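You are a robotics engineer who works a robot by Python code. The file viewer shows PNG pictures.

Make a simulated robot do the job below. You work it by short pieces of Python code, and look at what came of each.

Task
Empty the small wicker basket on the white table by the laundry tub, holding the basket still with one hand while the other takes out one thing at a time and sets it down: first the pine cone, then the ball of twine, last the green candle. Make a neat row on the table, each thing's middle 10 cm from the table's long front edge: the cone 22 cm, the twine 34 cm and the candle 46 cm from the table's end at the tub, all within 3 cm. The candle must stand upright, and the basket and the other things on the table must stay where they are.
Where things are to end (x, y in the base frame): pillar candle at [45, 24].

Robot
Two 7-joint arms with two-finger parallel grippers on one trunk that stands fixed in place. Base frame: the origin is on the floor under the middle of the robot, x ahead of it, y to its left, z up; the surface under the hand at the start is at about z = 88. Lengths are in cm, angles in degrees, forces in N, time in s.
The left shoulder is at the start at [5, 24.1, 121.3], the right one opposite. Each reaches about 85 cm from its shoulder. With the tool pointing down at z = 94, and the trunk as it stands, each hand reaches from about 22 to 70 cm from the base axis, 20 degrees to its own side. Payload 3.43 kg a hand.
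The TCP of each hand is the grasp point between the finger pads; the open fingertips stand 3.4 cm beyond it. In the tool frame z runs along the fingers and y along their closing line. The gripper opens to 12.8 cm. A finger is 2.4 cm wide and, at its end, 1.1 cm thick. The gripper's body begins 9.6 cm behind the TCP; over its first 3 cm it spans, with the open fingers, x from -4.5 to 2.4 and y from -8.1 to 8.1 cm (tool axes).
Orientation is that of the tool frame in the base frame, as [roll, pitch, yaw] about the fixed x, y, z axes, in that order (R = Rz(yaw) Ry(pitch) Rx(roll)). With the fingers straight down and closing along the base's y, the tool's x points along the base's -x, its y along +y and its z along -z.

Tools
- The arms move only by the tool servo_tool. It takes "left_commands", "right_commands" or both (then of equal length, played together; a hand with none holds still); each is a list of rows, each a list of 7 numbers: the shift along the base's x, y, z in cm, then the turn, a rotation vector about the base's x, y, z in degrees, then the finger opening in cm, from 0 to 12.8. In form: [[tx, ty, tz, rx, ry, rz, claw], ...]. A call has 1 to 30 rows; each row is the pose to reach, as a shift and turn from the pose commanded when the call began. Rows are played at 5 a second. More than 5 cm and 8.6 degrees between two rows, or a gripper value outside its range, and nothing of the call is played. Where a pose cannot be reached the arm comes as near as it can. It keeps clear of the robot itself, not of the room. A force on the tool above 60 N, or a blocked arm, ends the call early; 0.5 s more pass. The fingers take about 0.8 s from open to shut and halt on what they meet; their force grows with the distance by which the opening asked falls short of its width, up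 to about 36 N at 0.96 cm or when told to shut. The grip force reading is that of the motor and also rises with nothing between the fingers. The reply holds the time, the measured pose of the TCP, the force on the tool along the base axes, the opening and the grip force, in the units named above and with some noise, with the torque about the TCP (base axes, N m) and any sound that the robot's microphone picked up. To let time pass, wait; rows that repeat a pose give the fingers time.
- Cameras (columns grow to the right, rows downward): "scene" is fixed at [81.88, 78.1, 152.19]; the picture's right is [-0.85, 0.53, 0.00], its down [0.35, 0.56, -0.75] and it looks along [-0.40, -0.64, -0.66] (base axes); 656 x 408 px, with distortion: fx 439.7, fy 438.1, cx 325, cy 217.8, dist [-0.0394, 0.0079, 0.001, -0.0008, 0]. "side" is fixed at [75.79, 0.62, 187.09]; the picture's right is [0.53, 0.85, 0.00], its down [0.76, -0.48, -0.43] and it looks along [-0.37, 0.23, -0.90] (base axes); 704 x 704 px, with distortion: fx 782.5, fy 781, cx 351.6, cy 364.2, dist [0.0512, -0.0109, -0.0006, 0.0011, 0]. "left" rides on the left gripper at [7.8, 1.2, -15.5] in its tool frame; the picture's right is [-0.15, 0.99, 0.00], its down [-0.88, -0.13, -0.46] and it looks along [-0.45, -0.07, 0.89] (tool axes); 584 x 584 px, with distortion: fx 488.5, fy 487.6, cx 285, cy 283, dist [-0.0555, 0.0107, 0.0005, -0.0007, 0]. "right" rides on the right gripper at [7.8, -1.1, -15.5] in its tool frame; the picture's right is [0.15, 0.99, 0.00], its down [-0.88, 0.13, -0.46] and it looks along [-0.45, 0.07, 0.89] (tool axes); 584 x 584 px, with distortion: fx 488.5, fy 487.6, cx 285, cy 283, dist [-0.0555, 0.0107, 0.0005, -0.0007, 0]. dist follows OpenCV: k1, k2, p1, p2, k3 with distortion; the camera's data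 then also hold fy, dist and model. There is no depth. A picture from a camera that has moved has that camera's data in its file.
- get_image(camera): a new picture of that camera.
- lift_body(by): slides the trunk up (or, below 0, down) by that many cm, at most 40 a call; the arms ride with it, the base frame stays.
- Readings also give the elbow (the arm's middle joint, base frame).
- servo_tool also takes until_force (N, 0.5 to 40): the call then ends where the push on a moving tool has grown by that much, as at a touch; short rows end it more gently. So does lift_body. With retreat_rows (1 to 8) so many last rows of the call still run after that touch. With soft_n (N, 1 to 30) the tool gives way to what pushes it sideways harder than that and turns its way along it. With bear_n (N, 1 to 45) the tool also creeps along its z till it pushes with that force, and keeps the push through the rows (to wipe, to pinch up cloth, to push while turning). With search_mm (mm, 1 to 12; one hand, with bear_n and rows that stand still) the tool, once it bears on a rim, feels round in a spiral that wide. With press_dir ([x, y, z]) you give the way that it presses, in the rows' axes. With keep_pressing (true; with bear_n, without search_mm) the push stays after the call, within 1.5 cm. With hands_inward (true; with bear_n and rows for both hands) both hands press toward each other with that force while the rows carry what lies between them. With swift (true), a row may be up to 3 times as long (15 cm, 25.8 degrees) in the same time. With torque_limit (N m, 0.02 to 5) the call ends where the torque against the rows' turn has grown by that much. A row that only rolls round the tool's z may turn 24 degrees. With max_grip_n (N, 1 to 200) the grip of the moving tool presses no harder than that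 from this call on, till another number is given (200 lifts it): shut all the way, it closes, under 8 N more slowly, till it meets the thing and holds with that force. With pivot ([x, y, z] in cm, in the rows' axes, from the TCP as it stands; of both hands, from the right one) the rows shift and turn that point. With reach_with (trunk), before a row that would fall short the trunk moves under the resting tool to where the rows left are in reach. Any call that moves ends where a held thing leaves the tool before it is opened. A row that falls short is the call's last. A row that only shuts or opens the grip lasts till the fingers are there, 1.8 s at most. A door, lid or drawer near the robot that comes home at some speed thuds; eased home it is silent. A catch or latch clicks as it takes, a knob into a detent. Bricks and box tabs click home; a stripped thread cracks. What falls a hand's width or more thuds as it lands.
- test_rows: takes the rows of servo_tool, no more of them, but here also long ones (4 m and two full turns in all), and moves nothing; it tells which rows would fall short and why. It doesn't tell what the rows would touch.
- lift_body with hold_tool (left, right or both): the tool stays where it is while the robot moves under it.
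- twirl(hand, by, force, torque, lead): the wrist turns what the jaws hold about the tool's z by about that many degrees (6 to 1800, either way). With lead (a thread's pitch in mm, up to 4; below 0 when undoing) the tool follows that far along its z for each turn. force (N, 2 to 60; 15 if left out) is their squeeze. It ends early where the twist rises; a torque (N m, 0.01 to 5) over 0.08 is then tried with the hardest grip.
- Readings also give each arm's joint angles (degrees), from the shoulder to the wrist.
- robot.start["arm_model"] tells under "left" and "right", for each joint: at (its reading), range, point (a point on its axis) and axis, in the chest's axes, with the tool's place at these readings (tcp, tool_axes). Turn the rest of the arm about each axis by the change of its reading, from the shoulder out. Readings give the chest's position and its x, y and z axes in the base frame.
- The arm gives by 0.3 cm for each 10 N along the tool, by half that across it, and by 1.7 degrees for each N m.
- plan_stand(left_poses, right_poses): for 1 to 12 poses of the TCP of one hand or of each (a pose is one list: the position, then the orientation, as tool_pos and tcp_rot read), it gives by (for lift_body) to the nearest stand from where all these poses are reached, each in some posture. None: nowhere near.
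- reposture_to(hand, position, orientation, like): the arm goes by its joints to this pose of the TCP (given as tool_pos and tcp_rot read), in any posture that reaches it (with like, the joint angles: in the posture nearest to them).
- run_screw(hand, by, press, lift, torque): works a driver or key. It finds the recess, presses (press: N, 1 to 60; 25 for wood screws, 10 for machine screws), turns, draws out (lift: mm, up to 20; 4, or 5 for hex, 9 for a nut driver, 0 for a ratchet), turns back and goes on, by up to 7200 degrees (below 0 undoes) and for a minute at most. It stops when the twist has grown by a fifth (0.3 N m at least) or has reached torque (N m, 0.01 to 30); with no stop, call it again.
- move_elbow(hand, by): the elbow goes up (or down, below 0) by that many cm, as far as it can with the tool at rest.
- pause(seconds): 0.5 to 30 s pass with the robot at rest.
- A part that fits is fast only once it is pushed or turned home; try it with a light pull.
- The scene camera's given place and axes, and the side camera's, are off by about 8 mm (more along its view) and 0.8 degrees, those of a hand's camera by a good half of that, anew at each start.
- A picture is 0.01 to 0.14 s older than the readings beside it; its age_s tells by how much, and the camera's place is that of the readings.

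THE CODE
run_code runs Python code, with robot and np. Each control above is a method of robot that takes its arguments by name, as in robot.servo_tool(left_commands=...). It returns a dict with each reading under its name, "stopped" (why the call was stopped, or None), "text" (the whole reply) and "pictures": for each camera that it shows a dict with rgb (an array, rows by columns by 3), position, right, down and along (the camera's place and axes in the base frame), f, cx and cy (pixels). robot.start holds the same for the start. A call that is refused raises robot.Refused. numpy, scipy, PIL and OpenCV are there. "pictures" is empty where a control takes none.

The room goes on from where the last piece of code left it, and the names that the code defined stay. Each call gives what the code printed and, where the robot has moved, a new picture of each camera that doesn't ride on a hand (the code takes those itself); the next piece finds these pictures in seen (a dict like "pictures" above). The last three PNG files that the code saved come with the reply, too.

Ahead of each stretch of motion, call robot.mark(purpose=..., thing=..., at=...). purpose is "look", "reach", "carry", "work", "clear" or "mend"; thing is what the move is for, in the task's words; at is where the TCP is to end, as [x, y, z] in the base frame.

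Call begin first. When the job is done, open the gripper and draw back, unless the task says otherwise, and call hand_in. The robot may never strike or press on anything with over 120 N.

Request:
begin()

```text
The code runs in /workdir/runs/start0.
t: 0.0
left_tool_pos: [30.15, 32.17, 123.88]
left_tcp_rot: [-180.0, 0.0, -180.0]
left_ft_force: [-0.2, 0.7, 0.2]
left_torque: [-0.04, 0.0, 0.04]
left_opening: 12.81
left_gripper_force: 0.0
left_joint angles: [4.6, 128.9, 26.8, 112.6, -41.6, 98.5, -145.5]
left_elbow: [5.13, 47.77, 141.31]
right_tool_pos: [44.01, -2.09, 114.53]
right_tcp_rot: [179.9, 0.0, -179.9]
right_ft_force: [0.0, -1.1, -0.7]
right_torque: [0.04, -0.01, 0.02]
right_opening: 12.79
right_gripper_force: 0.1
right_joint angles: [108.7, 13.9, -83.8, 84.7, -72.6, 101.9, -106.4]
right_elbow: [34.08, -29.38, 131.25]
trunk travel left (down, up): [-38.4, 1.7]
chest position: [0.03, -0.08, 121.23]
chest axes: [[1.0, 0.0, 0.0], [0.0, 1.0, 0.0], [0.0, 0.0, 1.0]]
at 0 s; pictures: scene, side
```

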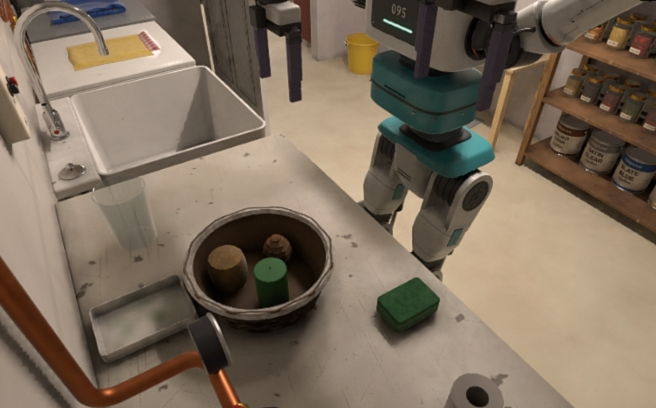

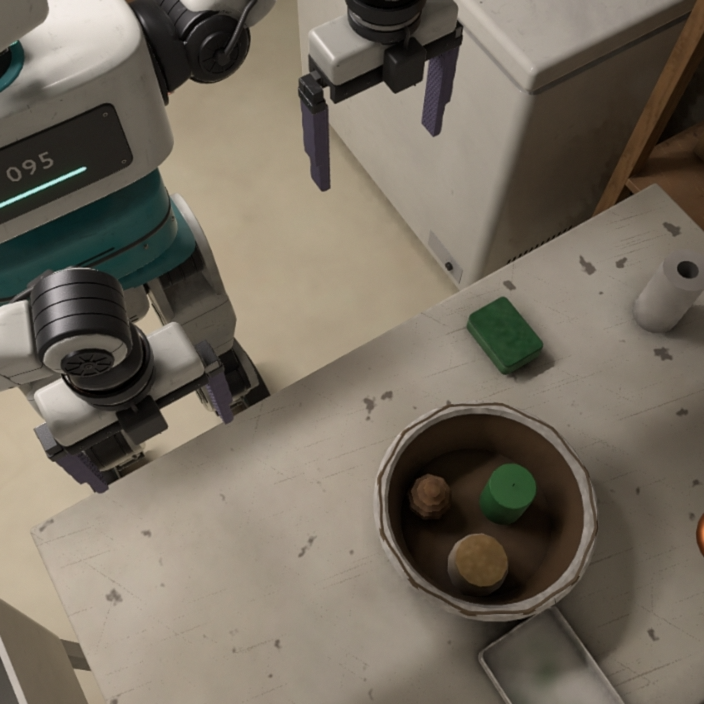

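```python
import cv2, PIL.Image as I
print(robot.start.keys())
for k,v in robot.start['pictures'].items():
    print(k,{a:b for a,b in v.items() if a!='rgb'})
P={}
for c in ['scene','side','left','right']:
    r=robot.get_image(camera=c)
    P[c]=r['pictures'][c]
    print(c,{a:b for a,b in P[c].items() if a!='rgb'})
def save(p,name,box=None,s=1):
    im=I.fromarray(np.asarray(p['rgb']).astype(np.uint8))
    if box: im=im.crop(box)
    im=im.resize((int(im.width*s),int(im.height*s)),I.BICUBIC)
    im.save(name)
save(P['left'],'l.png',s=1.5);save(P['right'],'r.png',s=1.5);save(P['scene'],'sc.png',s=2)
print(robot.start['arm_model'])
```

```text
dict_keys(['stopped', 'text', 't', 'left_tool_pos', 'left_tcp_rot', 'left_ft_force', 'left_torque', 'left_opening', 'left_gripper_force', 'left_joint angles', 'left_elbow', 'right_tool_pos', 'right_tcp_rot', 'right_ft_force', 'right_torque', 'right_opening', 'right_gripper_force', 'right_joint angles', 'right_elbow', 'trunk travel left (down, up)', 'chest position', 'chest axes', 'pictures', 'arm_model'])
scene {'position': array([ 81.88,  78.1 , 152.19]), 'right': array([-0.8499,  0.527 ,  0.    ]), 'down': array([ 0.3457,  0.5575, -0.7548]), 'along': array([-0.3977, -0.6415, -0.656 ]), 'f': 439.7, 'cx': 325.0, 'cy': 217.8, 'fy': 438.1, 'dist': array([-0.0394,  0.0079,  0.001 , -0.0008,  0.    ]), 'model': 'radial', 'age_s': 0.09}
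right {'position': array([ 36.17,  -3.29, 129.97]), 'right': array([-1.456e-01,  9.893e-01,  3.000e-04]), 'down': array([0.8804, 0.1293, 0.4564]), 'along': array([ 0.4515,  0.0666, -0.8898]), 'f': 488.5, 'cx': 285.0, 'cy': 283.0, 'fy': 487.6, 'dist': array([-0.0555,  0.0107,  0.0005, -0.0007,  0.    ]), 'model': 'radial', 'age_s': 0.076}
left {'position': array([ 22.43,  33.18, 139.43]), 'right': array([ 1.452e-01,  9.894e-01, -6.000e-04]), 'down': array([ 0.8803, -0.129 ,  0.4567]), 'along': array([ 0.4517, -0.0669, -0.8896]), 'f': 488.5, 'cx': 285.0, 'cy': 283.0, 'fy': 487.6, 'dist': array([-0.0555,  0.0107,  0.0005, -0.0007,  0.    ]), 'model': 'radial', 'age_s': 0.073}
side {'position': array([ 75.79,   0.62, 187.09]), 'right': array([0.532 , 0.8467, 0.    ]), 'down': array([ 0.7636, -0.4798, -0.4322]), 'along': array([-0.366 ,  0.2299, -0.9018]), 'f': 782.5, 'cx': 351.6, 'cy': 364.2, 'fy': 781.0, 'dist': array([ 0.0512, -0.0109, -0.0006,  0.0011,  0.    ]), 'model': 'radial', 'age_s': 0.085}
scene {'position': array([ 81.88,  78.1 , 152.19]), 'right': array([-0.8499,  0.527 ,  0.    ]), 'down': array([ 0.3457,  0.5575, -0.7548]), 'along': array([-0.3977, -0.6415, -0.656 ]), 'f': 439.7, 'cx': 325.0, 'cy': 217.8, 'fy': 438.1, 'dist': array([-0.0394,  0.0079,  0.001 , -0.0008,  0.    ]), 'model': 'radial', 'age_s': 0.09}
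side {'position': array([ 75.79,   0.62, 187.09]), 'right': array([0.532 , 0.8467, 0.    ]), 'down': array([ 0.7636, -0.4798, -0.4322]), 'along': array([-0.366 ,  0.2299, -0.9018]), 'f': 782.5, 'cx': 351.6, 'cy': 364.2, 'fy': 781.0, 'dist': array([ 0.0512, -0.0109, -0.0006,  0.0011,  0.    ]), 'model': 'radial', 'age_s': 0.085}
left {'position': array([ 22.43,  33.18, 139.43]), 'right': array([ 1.452e-01,  9.894e-01, -6.000e-04]), 'down': array([ 0.8803, -0.129 ,  0.4567]), 'along': array([ 0.4517, -0.0669, -0.8896]), 'f': 488.5, 'cx': 285.0, 'cy': 283.0, 'fy': 487.6, 'dist': array([-0.0555,  0.0107,  0.0005, -0.0007,  0.    ]), 'model': 'radial', 'age_s': 0.073}
right {'position': array([ 36.17,  -3.29, 129.97]), 'right': array([-1.456e-01,  9.893e-01,  3.000e-04]), 'down': array([0.8804, 0.1293, 0.4564]), 'along': array([ 0.4515,  0.0666, -0.8898]), 'f': 488.5, 'cx': 285.0, 'cy': 283.0, 'fy': 487.6, 'dist': array([-0.0555,  0.0107,  0.0005, -0.0007,  0.    ]), 'model': 'radial', 'age_s': 0.076}
{'left': {'at': [4.59, 128.88, 26.84, 112.59, -41.59, 98.55, -145.45], 'range': [[-66.0, 170.0], [-23.0, 147.0], [-147.0, 147.0], [2.0, 144.0], [-164.0, 164.0], [-115.0, 115.0], [-172.0, 172.0]], 'point': [[5.0, 17.68, 0.0], [5.0, 24.12, 0.0], [4.53, 31.36, 5.82], [5.17, 47.68, 20.24], [13.55, 43.52, 23.15], [30.17, 32.08, 26.19], [30.17, 32.08, 20.69]], 'axis': [[0.0, -1.0, 0.0], [0.9968, 0.0, 0.08], [0.0502, -0.7785, -0.6256], [0.5056, 0.5601, -0.6563], [-0.8145, 0.5607, -0.149], [0.567, 0.8237, 0.0001], [-0.0004, 0.0001, 1.0]], 'slides': [False, False, False, False, False, False, False], 'tcp': [30.18, 32.08, 2.59], 'tool_axes': [[-1.0, -0.0001, -0.0004], [-0.0001, 1.0, -0.0001], [0.0004, -0.0001, -1.0]]}, 'right': {'at': [108.68, 13.92, -83.82, 84.73, -72.57, 101.86, -106.37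], 'range': [[-66.0, 170.0], [-23.0, 147.0], [-147.0, 147.0], [2.0, 144.0], [-164.0, 164.0], [-115.0, 115.0], [-172.0, 172.0]], 'point': [[5.0, -17.67, 0.0], [5.0, -24.11, 0.0], [13.55, -26.35, 2.89], [33.89, -29.64, 10.0], [38.33, -21.29, 12.56], [43.96, -2.13, 16.78], [43.96, -2.13, 11.28]], 'axis': [[0.0, -1.0, 0.0], [0.3203, 0.0, -0.9473], [0.9195, -0.2405, 0.3109], [-0.343, -0.1045, 0.9335], [0.2758, 0.9388, 0.2064], [-0.9595, 0.2818, -0.0001], [0.0004, 0.0009, -1.0]], 'slides': [False, False, False, False, False, False, False], 'tcp': [43.97, -2.11, -6.82], 'tool_axes': [[-1.0, 0.0, -0.0004], [0.0, 1.0, 0.0009], [0.0004, 0.0009, -1.0]]}}
at 0 s; pictures: l.png, r.png, sc.png
```

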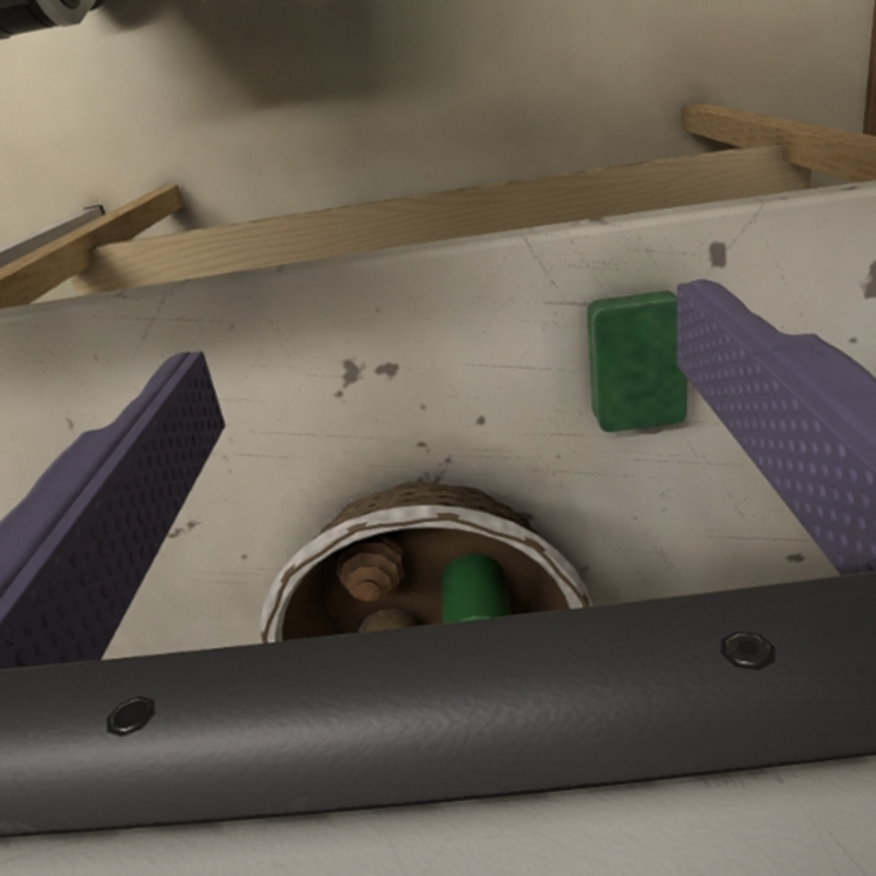

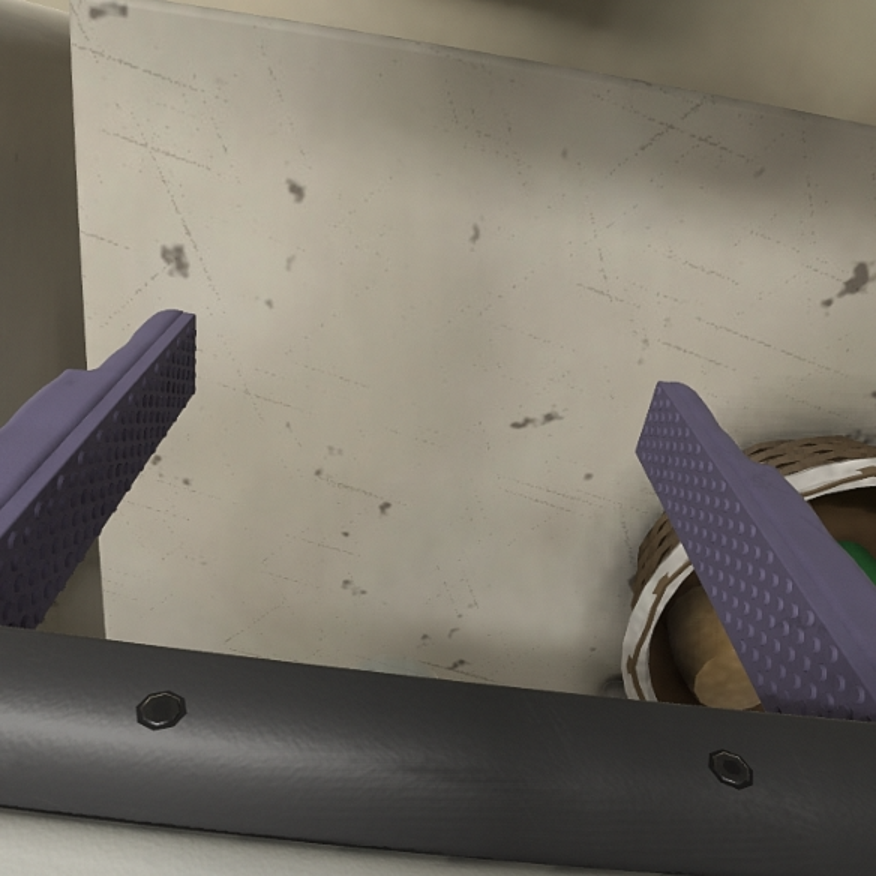

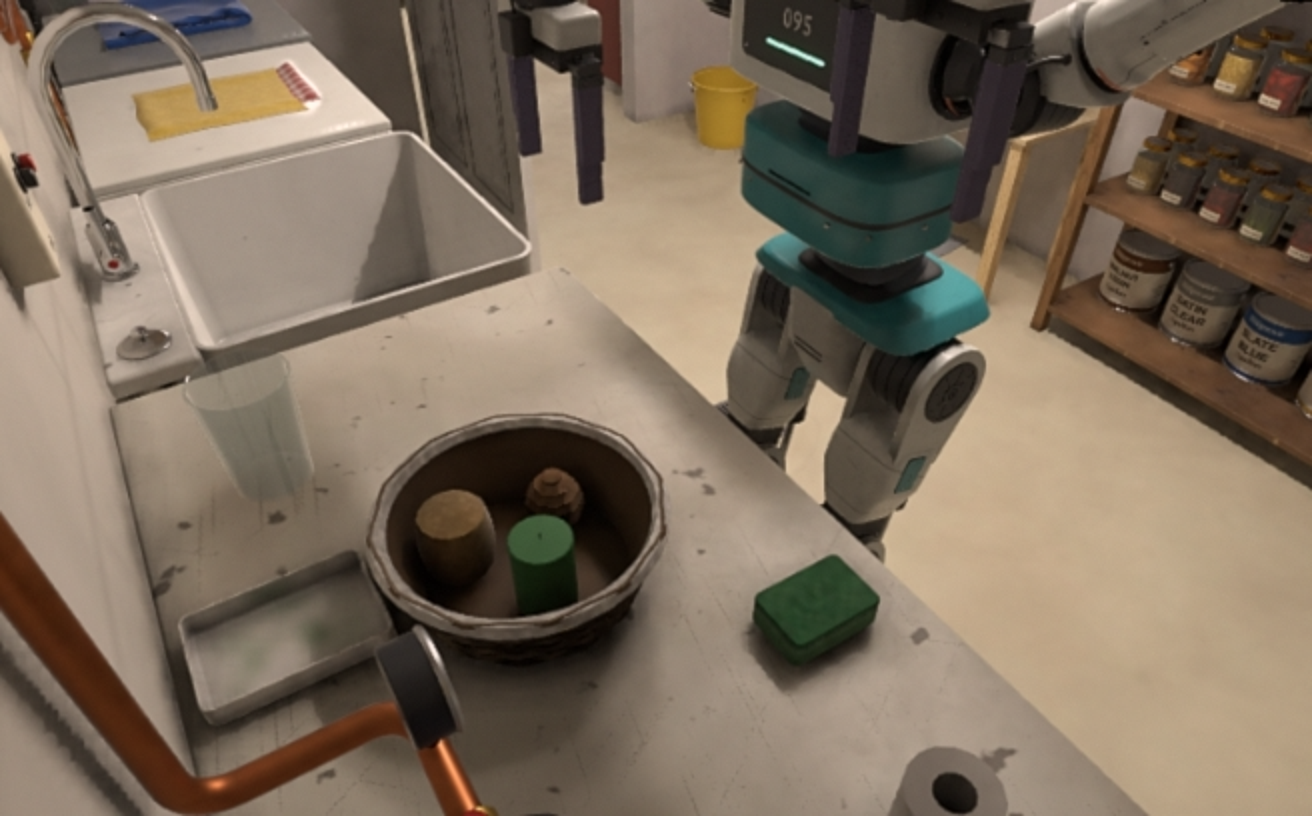

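```python
def ray(p,u,v):
    K=np.array([[p['f'],0,p['cx']],[0,p['fy'],p['cy']],[0,0,1]])
    x=cv2.undistortPoints(np.array([[[u,v]]],float),K,np.array(p['dist'],float))[0,0]
    d=x[0]*np.array(p['right'])+x[1]*np.array(p['down'])+np.array(p['along'])
    return np.array(p['position'],float),d/np.linalg.norm(d)
def onz(p,u,v,z):
    o,d=ray(p,u,v); return o+d*(z-o[2])/d[2]
def proj(p,X):
    X=np.atleast_2d(np.array(X,float))-p['position']
    c=np.stack([X@p['right'],X@p['down'],X@p['along']],1)
    K=np.array([[p['f'],0,p['cx']],[0,p['fy'],p['cy']],[0,0,1]])
    return cv2.projectPoints(c,np.zeros(3),np.zeros(3),K,np.array(p['dist'],float))[0][:,0]
def tri(obs):
    A=np.zeros((3,3));b=np.zeros(3);rs=[]
    for p,u,v in obs:
        o,d=ray(p,u,v);M=np.eye(3)-np.outer(d,d);A+=M;b+=M@o;rs.append((o,M))
    X=np.linalg.solve(A,b)
    return X,[round(float(np.linalg.norm(M@(X-o))),2) for o,M in rs]
def crop(p,name,box,s,gain=1.0,step=20,over=None):
    a=np.clip(255*(np.asarray(p['rgb']).astype(float)/255)**(1/gain),0,255).astype(np.uint8)
    im=I.fromarray(a).crop(box); im=im.resize((im.width*s,im.height*s),I.BICUBIC)
    a=np.array(im)
    for u in range((box[0]//step+1)*step,box[2],step):
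        x=int((u-box[0]+.5)*s); cv2.line(a,(x,0),(x,8),(255,255,0),1); cv2.putText(a,str(u),(x-12,20),0,0.4,(255,255,0),1)
    for v in range((box[1]//step+1)*step,box[3],step):
        y=int((v-box[1]+.5)*s); cv2.line(a,(0,y),(8,y),(255,255,0),1); cv2.putText(a,str(v),(10,y+4),0,0.4,(255,255,0),1)
    if over:
        for pts,col in over:
            for q in proj(p,pts):
                cv2.circle(a,(int((q[0]-box[0]+.5)*s),int((q[1]-box[1]+.5)*s)),1,col,-1)
    I.fromarray(a).save(name)
crop(P['side'],'a.png',(360,385,620,645),4,1.5)
crop(P['scene'],'b.png',(170,195,350,345),6,1.5)
np.set_printoptions(precision=2,suppress=True)
for uv in [(31,533),(656,184),(108,703),(270,396)]:
    print(uv,onz(P['side'],*uv,88))
for uv in [(280,134),(55,203),(572,407)]:
    print(uv,onz(P['scene'],*uv,88))
for uv in [(71,10),(104,635),(876,125),(150,0)]:
    print(uv,onz(P['right'],uv[0]/1.5,uv[1]/1.5,88))
for uv in [(0,310),(876,181)]:
    print(uv,onz(P['left'],uv[0]/1.5,uv[1]/1.5,88))
```

```text
(31, 533) [ 34.09 -20.99  88.  ]
(656, 184) [34.39 82.66 88.  ]
(108, 703) [ 57.34 -20.93  88.  ]
(270, 396) [33.72 13.78 88.  ]
(280, 134) [ 34.57 -22.64  88.  ]
(55, 203) [ 94.   -22.65  88.  ]
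(572, 407) [34.27 71.95 88.  ]
(71, 10) [ 36.54 -21.59  88.  ]
(104, 635) [ 79.07 -22.06  88.  ]
(876, 125) [35.7  21.39 88.  ]
(150, 0) [ 35.57 -17.54  88.  ]
(0, 310) [34.44 -0.73 88.  ]
(876, 181) [34.31 62.67 88.  ]
at 0 s; pictures: a.png, b.png
```

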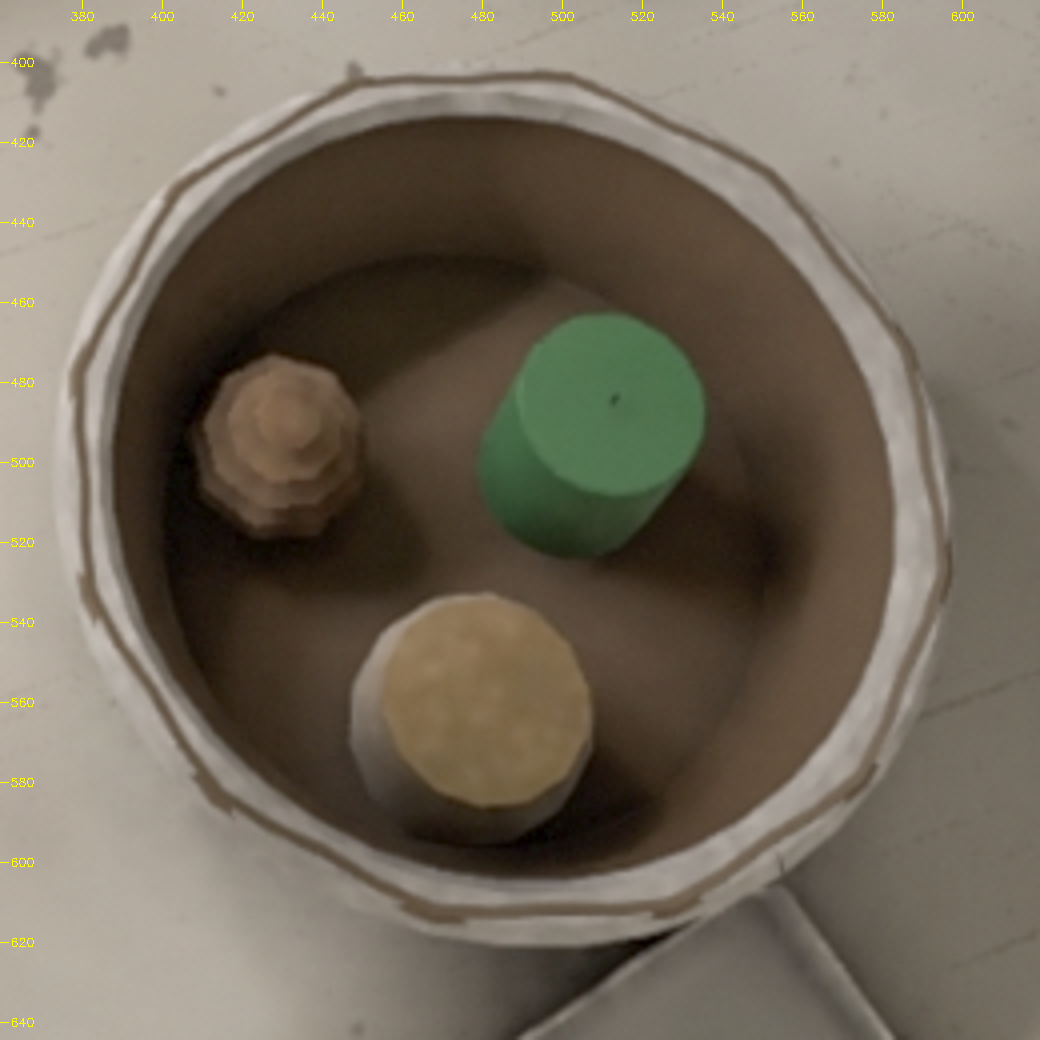

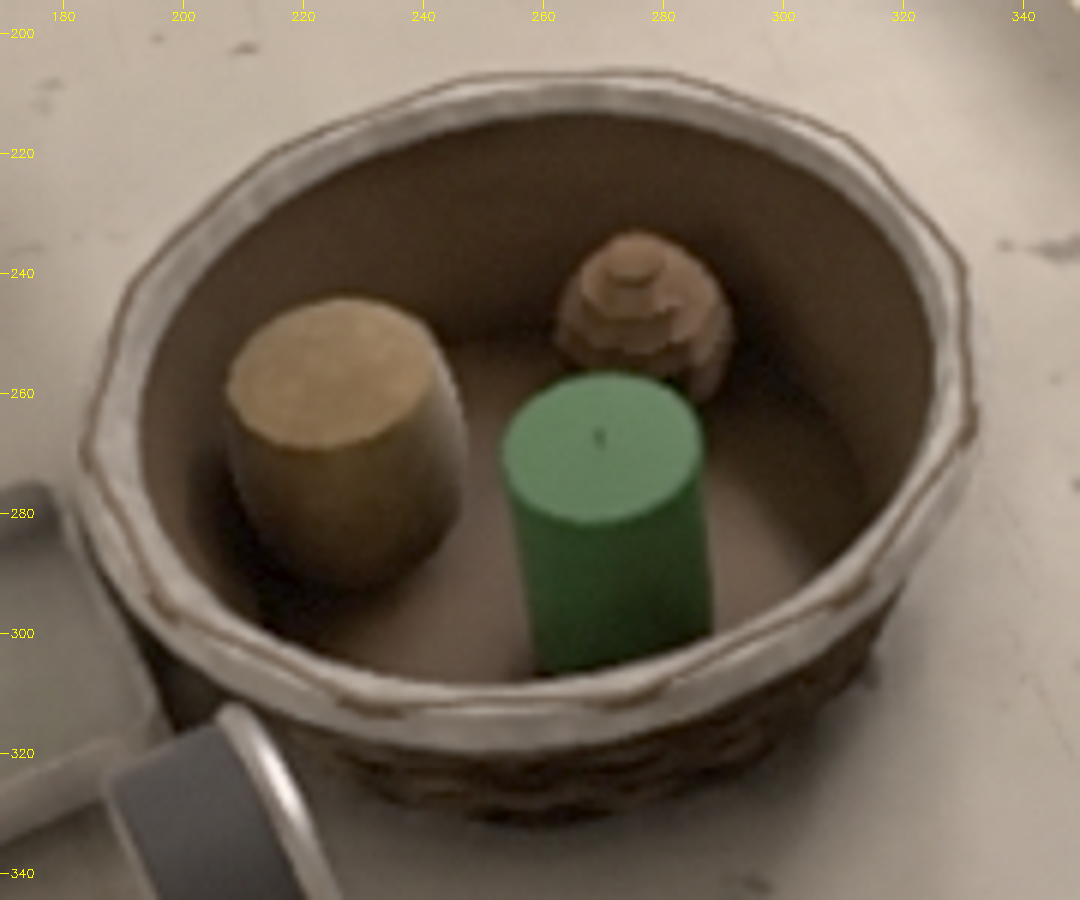

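```python
def ortho(p,z=88,x0=28,x1=100,y0=-30,y1=70,s=8):
    xs=np.arange(x0,x1,1/s);ys=np.arange(y0,y1,1/s)
    X,Y=np.meshgrid(xs,ys,indexing='ij')
    pts=np.stack([X.ravel(),Y.ravel(),np.full(X.size,z)],1)-p['position']
    c=np.stack([pts@p['right'],pts@p['down'],pts@p['along']],1)
    x=c[:,0]/c[:,2];y=c[:,1]/c[:,2];k1,k2,p1,p2,k3=p['dist'];r2=x*x+y*y
    f=1+k1*r2+k2*r2*r2
    u=p['f']*(x*f+2*p1*x*y+p2*(r2+2*x*x))+p['cx'];v=p['fy']*(y*f+p1*(r2+2*y*y)+2*p2*x*y)+p['cy']
    u[c[:,2]<1]=-10
    return cv2.remap(np.asarray(p['rgb']).astype(np.uint8),u.reshape(X.shape).astype(np.float32),v.reshape(X.shape).astype(np.float32),cv2.INTER_CUBIC)
O={c:ortho(P[c]) for c in P}
def grid(a,x0=28,y0=-30,s=8):
    a=a.copy()
    for x in range(30,100,10):
        cv2.putText(a,str(x),(0,(x-x0)*s+4),0,.4,(255,255,0),1)
        for y in range(-20,70,10): cv2.drawMarker(a,((y-y0)*s,(x-x0)*s),(255,0,0),0,6,1)
    for y in range(-20,70,10): cv2.putText(a,str(y),((y-y0)*s-8,10),0,.4,(255,255,0),1)
    return a
I.fromarray(np.vstack([np.hstack([grid(O['side']),grid(O['scene'])]),np.hstack([grid(O['left']),grid(O['right'])])])).save('o.png')
```

```text
at 0 s; pictures: o.png
```

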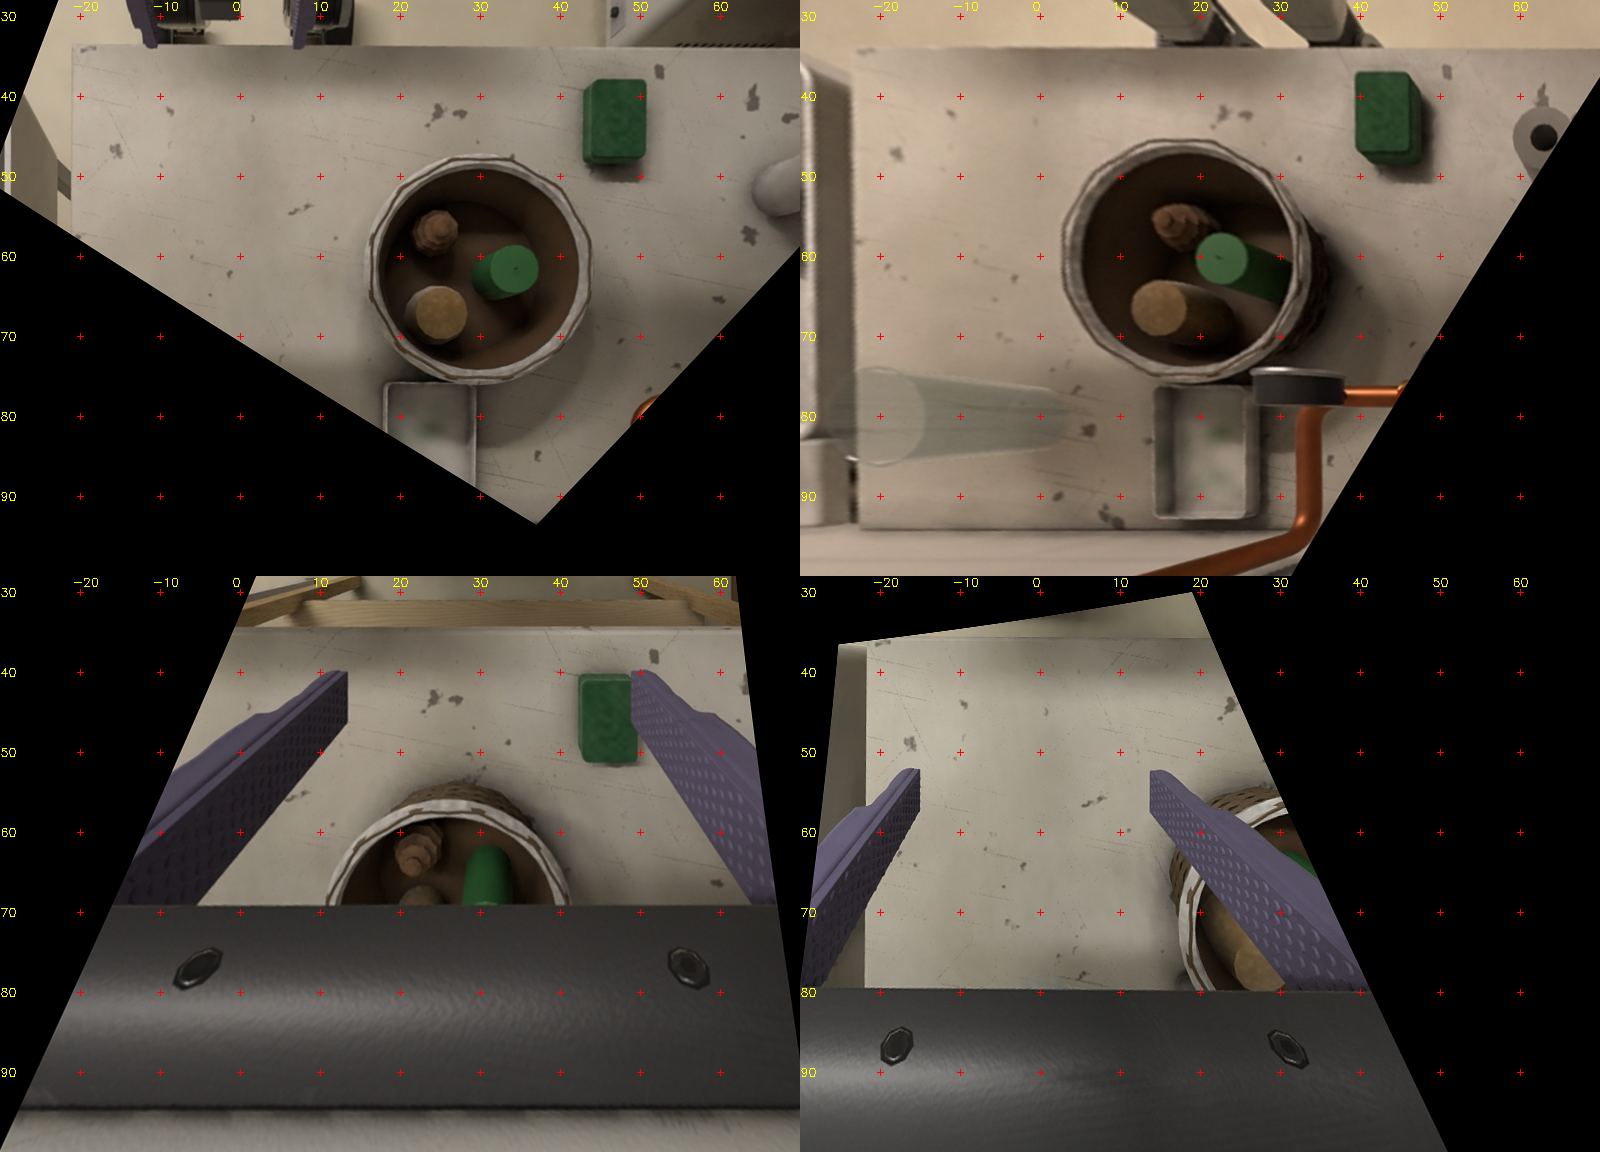

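```python
from scipy.spatial.transform import Rotation as Ro
S=robot.start
def Rof(rpy): return Ro.from_euler('xyz',rpy,degrees=True).as_matrix()
def tips(st,h):
    R=Rof(st[h+'_tcp_rot']);t=np.array(st[h+'_tool_pos']);o=st[h+'_opening']/2
    return np.array([t+R@[sx*1.2,sy*o,3.4] for sy in(-1,1) for sx in(-1,1)])
for c,h in [('left','left'),('right','right'),('side','left'),('side','right'),('scene','left'),('scene','right')]:
    print(c,h,proj(P[c],tips(S,h)).round(1).tolist())
ov=[(tips(S,'left'),(255,0,0)),(tips(S,'right'),(255,0,0))]
def cropa(p,box,s,gain=1.5,over=None,step=10):
    crop(p,'/tmp/t.png',box,s,gain,step,over); return np.array(I.open('/tmp/t.png'))
def tiles(lst,name,w=30,s=6,over=None,n=4,gain=1.5):
    T=[cropa(p,(int(u)-w,int(v)-w,int(u)+w,int(v)+w),s,gain,over) for p,u,v in lst]
    while len(T)%n: T.append(np.zeros_like(T[0]))
    I.fromarray(np.vstack([np.hstack(T[i:i+n]) for i in range(0,len(T),n)])).save(name)
L=[]
for c,h in [('left','left'),('right','right'),('side','left'),('side','right'),('scene','left'),('scene','right')]:
    q=proj(P[c],tips(S,h))
    L+= [(P[c],*q[:2].mean(0)),(P[c],*q[2:].mean(0))]
tiles(L[:4],'a.png',w=40,s=6,over=ov,n=2)
tiles(L[4:],'b.png',w=20,s=9,over=ov,n=4)
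```

```text
left left [[147.8, 286.5], [132.3, 236.2], [442.1, 247.7], [441.9, 193.2]]
right right [[132.1, 252.2], [132.4, 197.8], [426.2, 290.7], [441.8, 240.6]]
side left [[329.2, 200.1], [317.3, 184.4], [430.2, 148.7], [417.7, 134.0]]
side right [[108.8, 504.3], [98.6, 484.5], [223.7, 438.9], [212.8, 420.5]]
scene left [[415.1, 85.1], [425.7, 82.1], [470.6, 115.7], [481.7, 111.9]]
scene right [[259.7, 83.4], [269.5, 81.0], [286.9, 105.6], [297.3, 102.8]]
at 0 s; pictures: a.png, t.png, b.png
```

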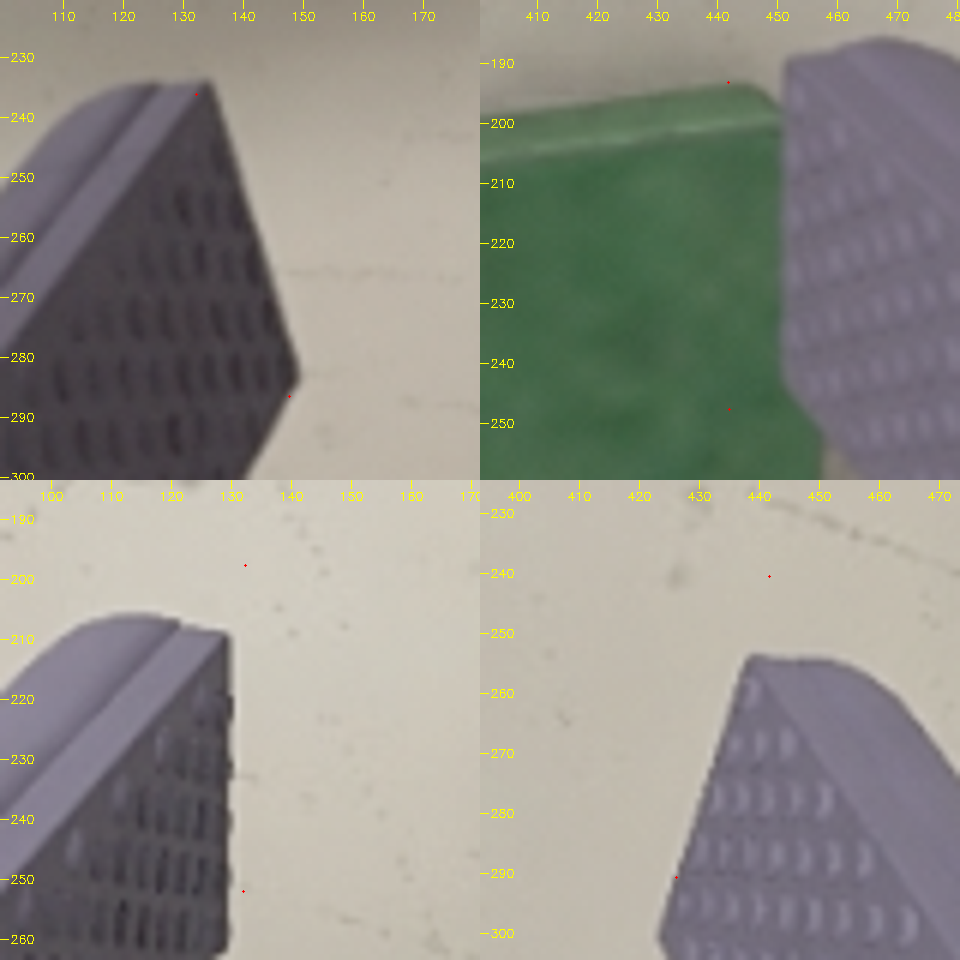

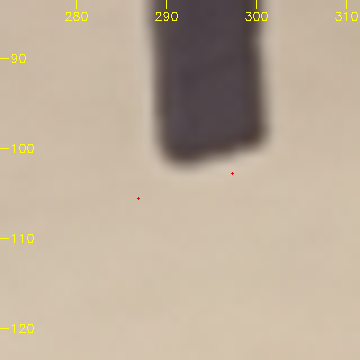

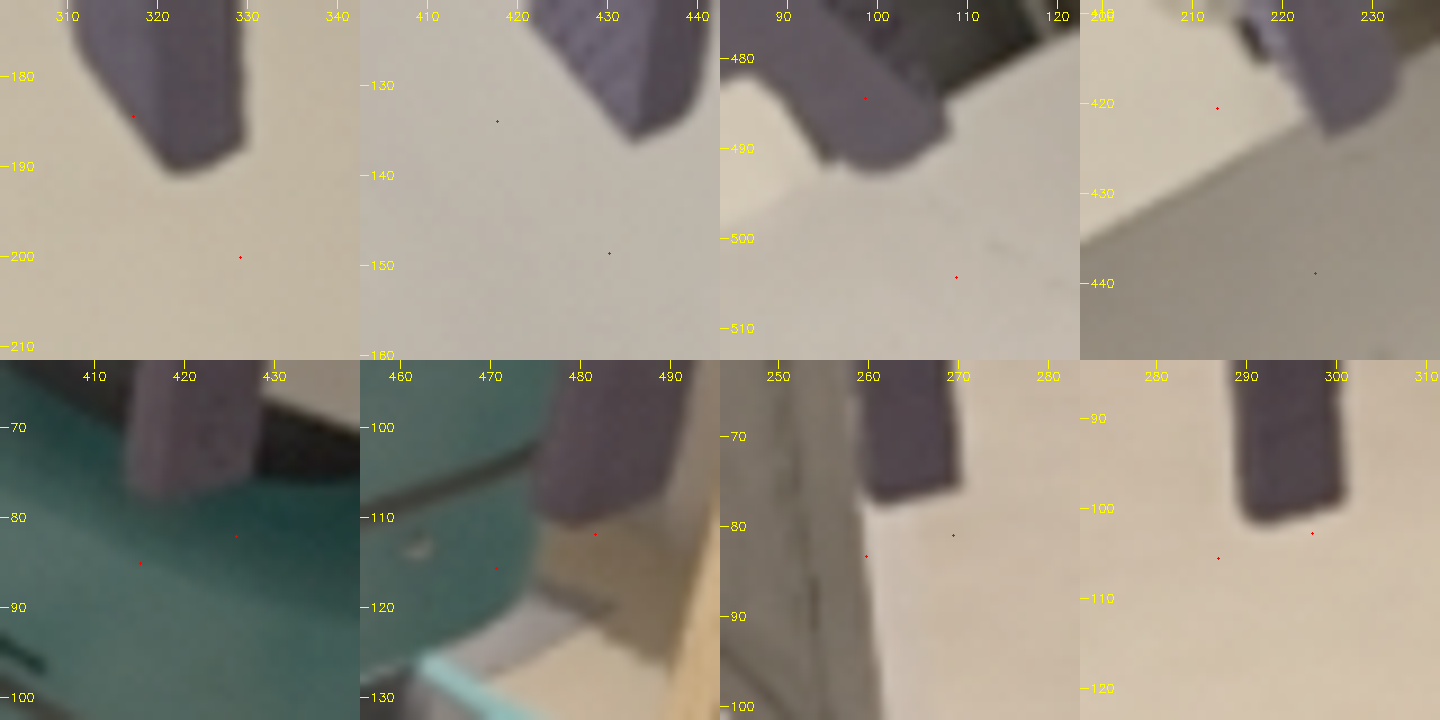

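```python
from scipy.optimize import least_squares
feat=[(46.7,-15.5),(41.8,-8.7),(34.6,-19),(54,7.5),(42,24.6),(42.2,27.4),(62.1,-1.3),(37,52.4),(65.4,59.8),(47.9,33.3),(84.8,37.2),(70.6,37.7),(51,29.2),(44.3,2.2)]
G={}
for c in O:
    g=cv2.cvtColor(O[c],cv2.COLOR_RGB2GRAY).astype(np.float32)
    G[c]=cv2.GaussianBlur(g,(0,0),1.2)/(cv2.GaussianBlur(g,(0,0),8)+1)
obsS=[]
for i,(x,y) in enumerate(feat):
    r,cc=int((x-28)*8),int((y+30)*8);w=14
    T=G['side'][r-w:r+w+1,cc-w:cc+w+1]
    out=[]
    for c in O:
        m=26
        A=G[c][r-w-m:r+w+m+1,cc-w-m:cc+w+m+1]
        res=cv2.matchTemplate(A,T,cv2.TM_CCOEFF_NORMED);_,mx,_,loc=cv2.minMaxLoc(res)
        X=[28+(r+loc[1]-m)/8,-30+(cc+loc[0]-m)/8,88]
        out.append((c,round(mx,2),X[:2]))
        if mx>0.72: obsS.append((c,i,proj(P[c],X)[0]))
    print(i,out)
```

```text
0 [('scene', 0.96, [47.0, -18.0]), ('side', 1.0, [46.625, -15.5]), ('left', 0.0, [43.375, -18.75]), ('right', 0.99, [48.75, -16.25])]
1 [('scene', 0.96, [42.125, -11.125]), ('side', 1.0, [41.75, -8.75]), ('left', 1.0, [43.0, -7.75]), ('right', 0.99, [43.875, -9.5])]
2 [('scene', 0.84, [34.875, -21.75]), ('side', 1.0, [34.5, -19.0]), ('left', 0.0, [31.25, -22.25]), ('right', 1.0, [33.0, -18.25])]
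3 [('scene', 0.48, [50.75, 10.125]), ('side', 1.0, [54.0, 7.5]), ('left', 0.34, [55.0, 4.875]), ('right', 0.98, [56.0, 6.625])]
4 [('scene', 0.98, [42.25, 22.625]), ('side', 1.0, [42.0, 24.5]), ('left', 1.0, [43.25, 24.0]), ('right', 1.0, [42.375, 27.5])]
5 [('scene', 0.98, [42.25, 25.625]), ('side', 1.0, [42.125, 27.375]), ('left', 1.0, [43.375, 26.875]), ('right', 0.6, [44.75, 28.5])]
6 [('scene', 0.96, [62.5, -3.25]), ('side', 1.0, [62.0, -1.375]), ('left', 0.43, [59.5, -3.875]), ('right', 0.98, [64.0, -2.25])]
7 [('scene', 0.94, [37.0, 50.875]), ('side', 1.0, [37.0, 52.375]), ('left', 0.91, [38.0, 51.75]), ('right', 0.0, [33.75, 49.125])]
8 [('scene', 0.75, [63.375, 57.375]), ('side', 1.0, [65.375, 59.75]), ('left', 0.84, [66.375, 59.5]), ('right', 0.0, [62.125, 56.5])]
9 [('scene', 0.45, [48.125, 30.0]), ('side', 1.0, [47.875, 33.25]), ('left', 0.48, [50.125, 35.75]), ('right', 0.59, [48.375, 30.25])]
10 [('scene', 0.42, [83.625, 34.5]), ('side', 1.0, [84.75, 37.125]), ('left', 0.45, [82.5, 36.0]), ('right', 0.41, [84.25, 36.875])]
11 [('scene', 0.46, [68.375, 34.5]), ('side', 1.0, [70.5, 37.625]), ('left', 0.32, [68.75, 34.375]), ('right', 0.98, [67.375, 38.875])]
12 [('scene', 0.39, [49.0, 31.125]), ('side', 1.0, [51.0, 29.125]), ('left', 0.63, [47.875, 31.125]), ('right', 1.0, [48.0, 30.0])]
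13 [('scene', 0.9, [44.625, 0.0]), ('side', 1.0, [44.25, 2.125]), ('left', 0.29, [41.0, 3.0]), ('right', 0.95, [46.375, 1.25])]
at 0 s; pictures: none, as the robot has not moved
```

```python
good={'side':[0,1,2,3,4,5,6,7,8,13],'scene':[0,1,2,4,5,6,7,13],'left':[4,5,7,8],'right':[0,1,3,6,13]}
obs=[o for o in obsS if o[1] in good[o[0]]]
# extra by hand
obs.append(('right',4,proj(P['right'],[44.15,23.7,88])[0]))
obs.append(('left',3,proj(P['left'],[55.35,7.05,88])[0]))
tl,tr=tips(S,'left'),tips(S,'right')
known=[('left',tl[0],(149.5,283.5),3),('left',tl[1],(134.3,233.8),3),('left',tl[2],(450.7,244),3),('left',tl[3],(451,189.3),3),
('right',tr[0],(129.7,261.5),3),('right',tr[1],(129.7,209),3),('right',tr[2],(423.2,301.5),3),('right',tr[3],(438.3,253.3),3),
('side',tl[0],(330,187.8),1.5),('side',tl[2],(432.8,136.8),1.5),('side',tr[0],(108.5,488.5),1.5),('side',tr[2],(224.8,424.3),1.5),
('scene',tl[0],(416.5,79),1.2),('scene',tl[1],(427.3,76),1.2),('scene',tl[2],(474.5,109.3),1.2),('scene',tr[0],(260.5,78),1.2),('scene',tr[1],(270.5,75.8),1.2),('scene',tr[2],(289,100.7),1.2)]
cams=['side','scene','left','right']
def adj(p,d):
    q=dict(p);R=Ro.from_rotvec(np.radians(d[3:])).as_matrix()
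    q['position']=p['position']+d[:3]
    for k in('right','down','along'): q[k]=R@p[k]
    return q
ids=sorted(set(o[1] for o in obs))
def resid(x):
    Q={c:adj(P[c],x[6*i:6*i+6]) for i,c in enumerate(cams)}
    z=x[24];F=x[25:25+2*len(ids)].reshape(-1,2);W=x[-3:];r=[]
    for c,i,uv in obs: r+=list((proj(Q[c],[*F[ids.index(i)],z])[0]-uv)/0.7)
    for c,X,uv,s in known: r+=list((proj(Q[c],X)[0]-uv)/s)
    r+=list((proj(Q['side'],W)[0]-[512.3,485.1])/.7)+list((proj(Q['scene'],W)[0]-[269.8,268.8])/.7)
    for i,c in enumerate(cams):
        s=.8 if i<2 else .45
        r+=list(x[6*i:6*i+6]/s)
    r.append((z-88)/.5)
    return np.array(r)
x0=np.r_[np.zeros(24),88,np.array([feat[i] for i in ids]).ravel(),63,31,97]
sol=least_squares(resid,x0)
print(sol.cost,sol.x[:24].reshape(4,6),sol.x[24],sol.x[-3:],np.abs(sol.fun).max())
D={c:sol.x[6*i:6*i+6] for i,c in enumerate(cams)}
Q={c:adj(P[c],D[c]) for c in cams};ZT=sol.x[24]
FE=sol.x[25:25+2*len(ids)].reshape(-1,2);print(dict(zip(ids,FE.round(2).tolist())))
for uv in [(31,533),(656,184),(108,703),(270,396)]: print(uv,onz(Q['side'],*uv,ZT))
for uv in [(280,134),(55,203),(572,407)]: print(uv,onz(Q['scene'],*uv,ZT))
sd=lambda x,y:(Q['side'],360+x/4-.5,385+y/4-.5)
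sc=lambda x,y:(Q['scene'],170+x/6-.5,195+y/6-.5)
print('candle top',tri([sd(611,403),sc(602,447)]))
print('twine top',tri([sd(486,701),sc(329,373)]))
print('cone top',tri([sd(289,418),sc(636,256),(Q['left'],368/1.5,590/1.5)]))
# rim inner
sdp=[(480,116),(620,140),(760,230),(860,370),(893,540),(850,700),(740,820),(540,880),(340,820),(190,700),(120,540),(120,400),(180,260),(320,150)]
scp=[(590,113),(760,150),(880,240),(933,370),(880,520),(720,635),(490,684),(290,640),(165,530),(140,420),(200,280),(380,160)]
def fitcirc(pts,x0):
    def f(x): return [np.linalg.norm(onz(*o,x[2])[:2]-x[:2])-x[3] for o in pts]
    s=least_squares(f,x0);return s.x,np.abs(s.fun).max()
print('inner',fitcirc([sd(*a) for a in sdp]+[sc(*a) for a in scp],[63,27,98,11]))
sdo=[(555,76),(770,175),(905,350),(945,570),(865,785),(680,910),(430,910),(215,795),(88,595),(80,375),(175,190),(355,85)]
sco=[(660,72),(845,138),(962,265),(968,425),(860,590),(630,697),(365,703),(165,608),(88,455),(130,285),(275,152),(470,78)]
print('rimline',fitcirc([sd(*a) for a in sdo]+[sc(*a) for a in sco],[63,27,98,11]))
print('candle',fitcirc([sd(*a) for a in [(610,313),(704,408),(615,494),(518,400)]]+[sc(*a) for a in [(610,372),(702,443),(595,521),(503,452)]],[63,31,98,3]))
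print('twine',fitcirc([sd(*a) for a in [(485,596),(589,705),(490,807),(383,700)]]+[sc(*a) for a in [(345,298),(432,365),(315,448),(228,385)]],[68,22,98,3]))
```

```text
6.79660359050654 [[ 0.49 -0.53 -0.07 -0.01 -0.56  0.36]
 [ 0.2  -0.17 -0.2   0.34 -0.54 -0.09]
 [ 0.2  -0.21 -0.26 -0.07 -0.05 -0.12]
 [-0.44  0.02 -0.08 -0.02  0.1   0.38]] 87.93172179001547 [63.97 30.72 96.49] 0.9671858321766393
{0: [48.3, -16.16], 1: [43.4, -9.45], 2: [36.27, -19.73], 3: [55.43, 6.77], 4: [43.44, 23.7], 5: [43.52, 26.56], 6: [63.46, -2.04], 7: [38.24, 51.39], 8: [66.49, 59.05], 13: [45.82, 1.34]}
(31, 533) [ 35.86 -21.71  87.93]
(656, 184) [35.51 81.5  87.93]
(108, 703) [ 58.97 -21.55  87.93]
(270, 396) [35.27 12.92 87.93]
(280, 134) [ 36.06 -20.57  87.93]
(55, 203) [ 94.53 -21.52  87.93]
(572, 407) [35.51 72.28 87.93]
candle top (array([63.97, 30.71, 96.44]), [0.0, 0.0])
twine top (array([69.07, 22.71, 95.17]), [0.04, 0.04])
cone top (array([58.96, 22.75, 94.69]), [0.06, 0.09, 0.1])
inner (array([64.01, 26.76, 96.06, 11.39]), np.float64(0.2971567335247194))
rimline (array([64.04, 26.7 , 96.78, 12.81]), np.float64(0.15279425490883014))
candle (array([63.94, 30.7 , 96.51,  2.78]), np.float64(0.035804791253962964))
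twine (array([69.03, 22.71, 95.23,  3.  ]), np.float64(0.06020848879183749))
at 0 s; pictures: none, as the robot has not moved
```

```python
def circ(c,r,z,n=60): 
    a=np.linspace(0,2*np.pi,n,endpoint=False);return np.stack([c[0]+r*np.cos(a),c[1]+r*np.sin(a),np.full(n,z)],1)
BC=np.array([64.02,26.72]);CONE=np.array([58.96,22.75]);TW=np.array([69.05,22.71]);CA=np.array([63.95,30.7])
for a in sdo:
    X=onz(*sd(*a),96.78)[:2]-BC;print(round(np.degrees(np.arctan2(X[1],X[0])),1),round(np.linalg.norm(X),2),end=' | ')
print()
print('outer bottom',[np.linalg.norm(onz(*o,ZT)[:2]-BC).round(2) for o in [sc(560,826),sc(400,805),sc(760,760),(Q['left'],430/1.5,483/1.5),(Q['right'],820/1.5,436/1.5),(Q['right'],637/1.5,570/1.5)]])
print('floor',fitcirc([sd(*a) for a in [(440,255),(300,295),(165,520),(200,670),(560,280),(750,480)]]+[sc(*a) for a in [(480,340),(800,390),(865,480)]],[64,27,88.5,9]))
print('candle base',[(z,np.linalg.norm(onz(*sd(560,556),z)[:2]-CA).round(2),np.linalg.norm(onz(Q['left'],472/1.5,554/1.5,z)[:2]-CA).round(2)) for z in(88,88.5,89,89.5)])
ov=[(circ(BC,11.4,96.1),(255,0,0)),(circ(BC,9.5,88.6),(0,255,255)),(circ(CONE,2.6,90.8,30),(255,255,0)),(circ(TW,3.5,91.9,30),(255,255,0)),(circ(TW,3.0,88.6,30),(0,255,255)),(circ(CA,2.78,88.6,30),(255,255,0))]
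a=cropa(Q['side'],(360,385,620,645),3,1.8,ov,20);b=cropa(Q['scene'],(170,195,350,351),5,1.8,ov,20)
I.fromarray(np.hstack([a,b])).save('a.png')
crop(Q['left'],'b.png',(165,310,405,440),6,1.8,20,ov)
def boxpts(R,t,lo,hi):
    pts=[]
    for ax in range(3):
        o=[i for i in range(3) if i!=ax]
        for u in(lo[o[0]],hi[o[0]]):
            for v in(lo[o[1]],hi[o[1]]):
                for w in np.linspace(lo[ax],hi[ax],max(2,int(abs(hi[ax]-lo[ax])*1.5))):
                    p=np.zeros(3);p[ax]=w;p[o[0]]=u;p[o[1]]=v;pts.append(t+R@p)
    return np.array(pts)
ov2=[]
for h in('left','right'):
    R=Rof(S[h+'_tcp_rot']);t=np.array(S[h+'_tool_pos'])
    ov2+=[(boxpts(R,t,(-2.4,-8.1,-16),(2.4,8.1,-9.6)),(255,0,0)),(boxpts(R,t,(7,-1,-16.5),(9,1,-14.5)),(0,255,0)),(circ(t,4,t[2]+23.6),(0,255,255))]
a=cropa(Q['side'],(0,240,260,500),3,1.5,ov2,20);b=cropa(Q['side'],(250,0,510,260),3,1.5,ov2,20)
I.fromarray(np.hstack([a,b])).save('c.png')
import os; os.remove('/tmp/t.png')
```

```text
137.0 12.76 | 104.7 12.76 | 75.2 12.71 | 45.3 12.76 | 14.6 12.95 | -14.3 12.92 | -45.4 12.73 | -75.2 12.83 | -105.0 12.83 | -134.7 12.73 | -164.6 12.82 | 165.2 12.75 | 
outer bottom [np.float64(10.18), np.float64(10.19), np.float64(10.18), np.float64(10.09), np.float64(10.26), np.float64(10.25)]
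floor (array([64.01, 26.77, 88.38,  9.47]), np.float64(0.060596472528878564))
candle base [(88, np.float64(2.56), np.float64(2.24)), (88.5, np.float64(2.69), np.float64(2.63)), (89, np.float64(2.82), np.float64(3.01)), (89.5, np.float64(2.96), np.float64(3.39))]
at 0 s; pictures: a.png, b.png, c.png
```

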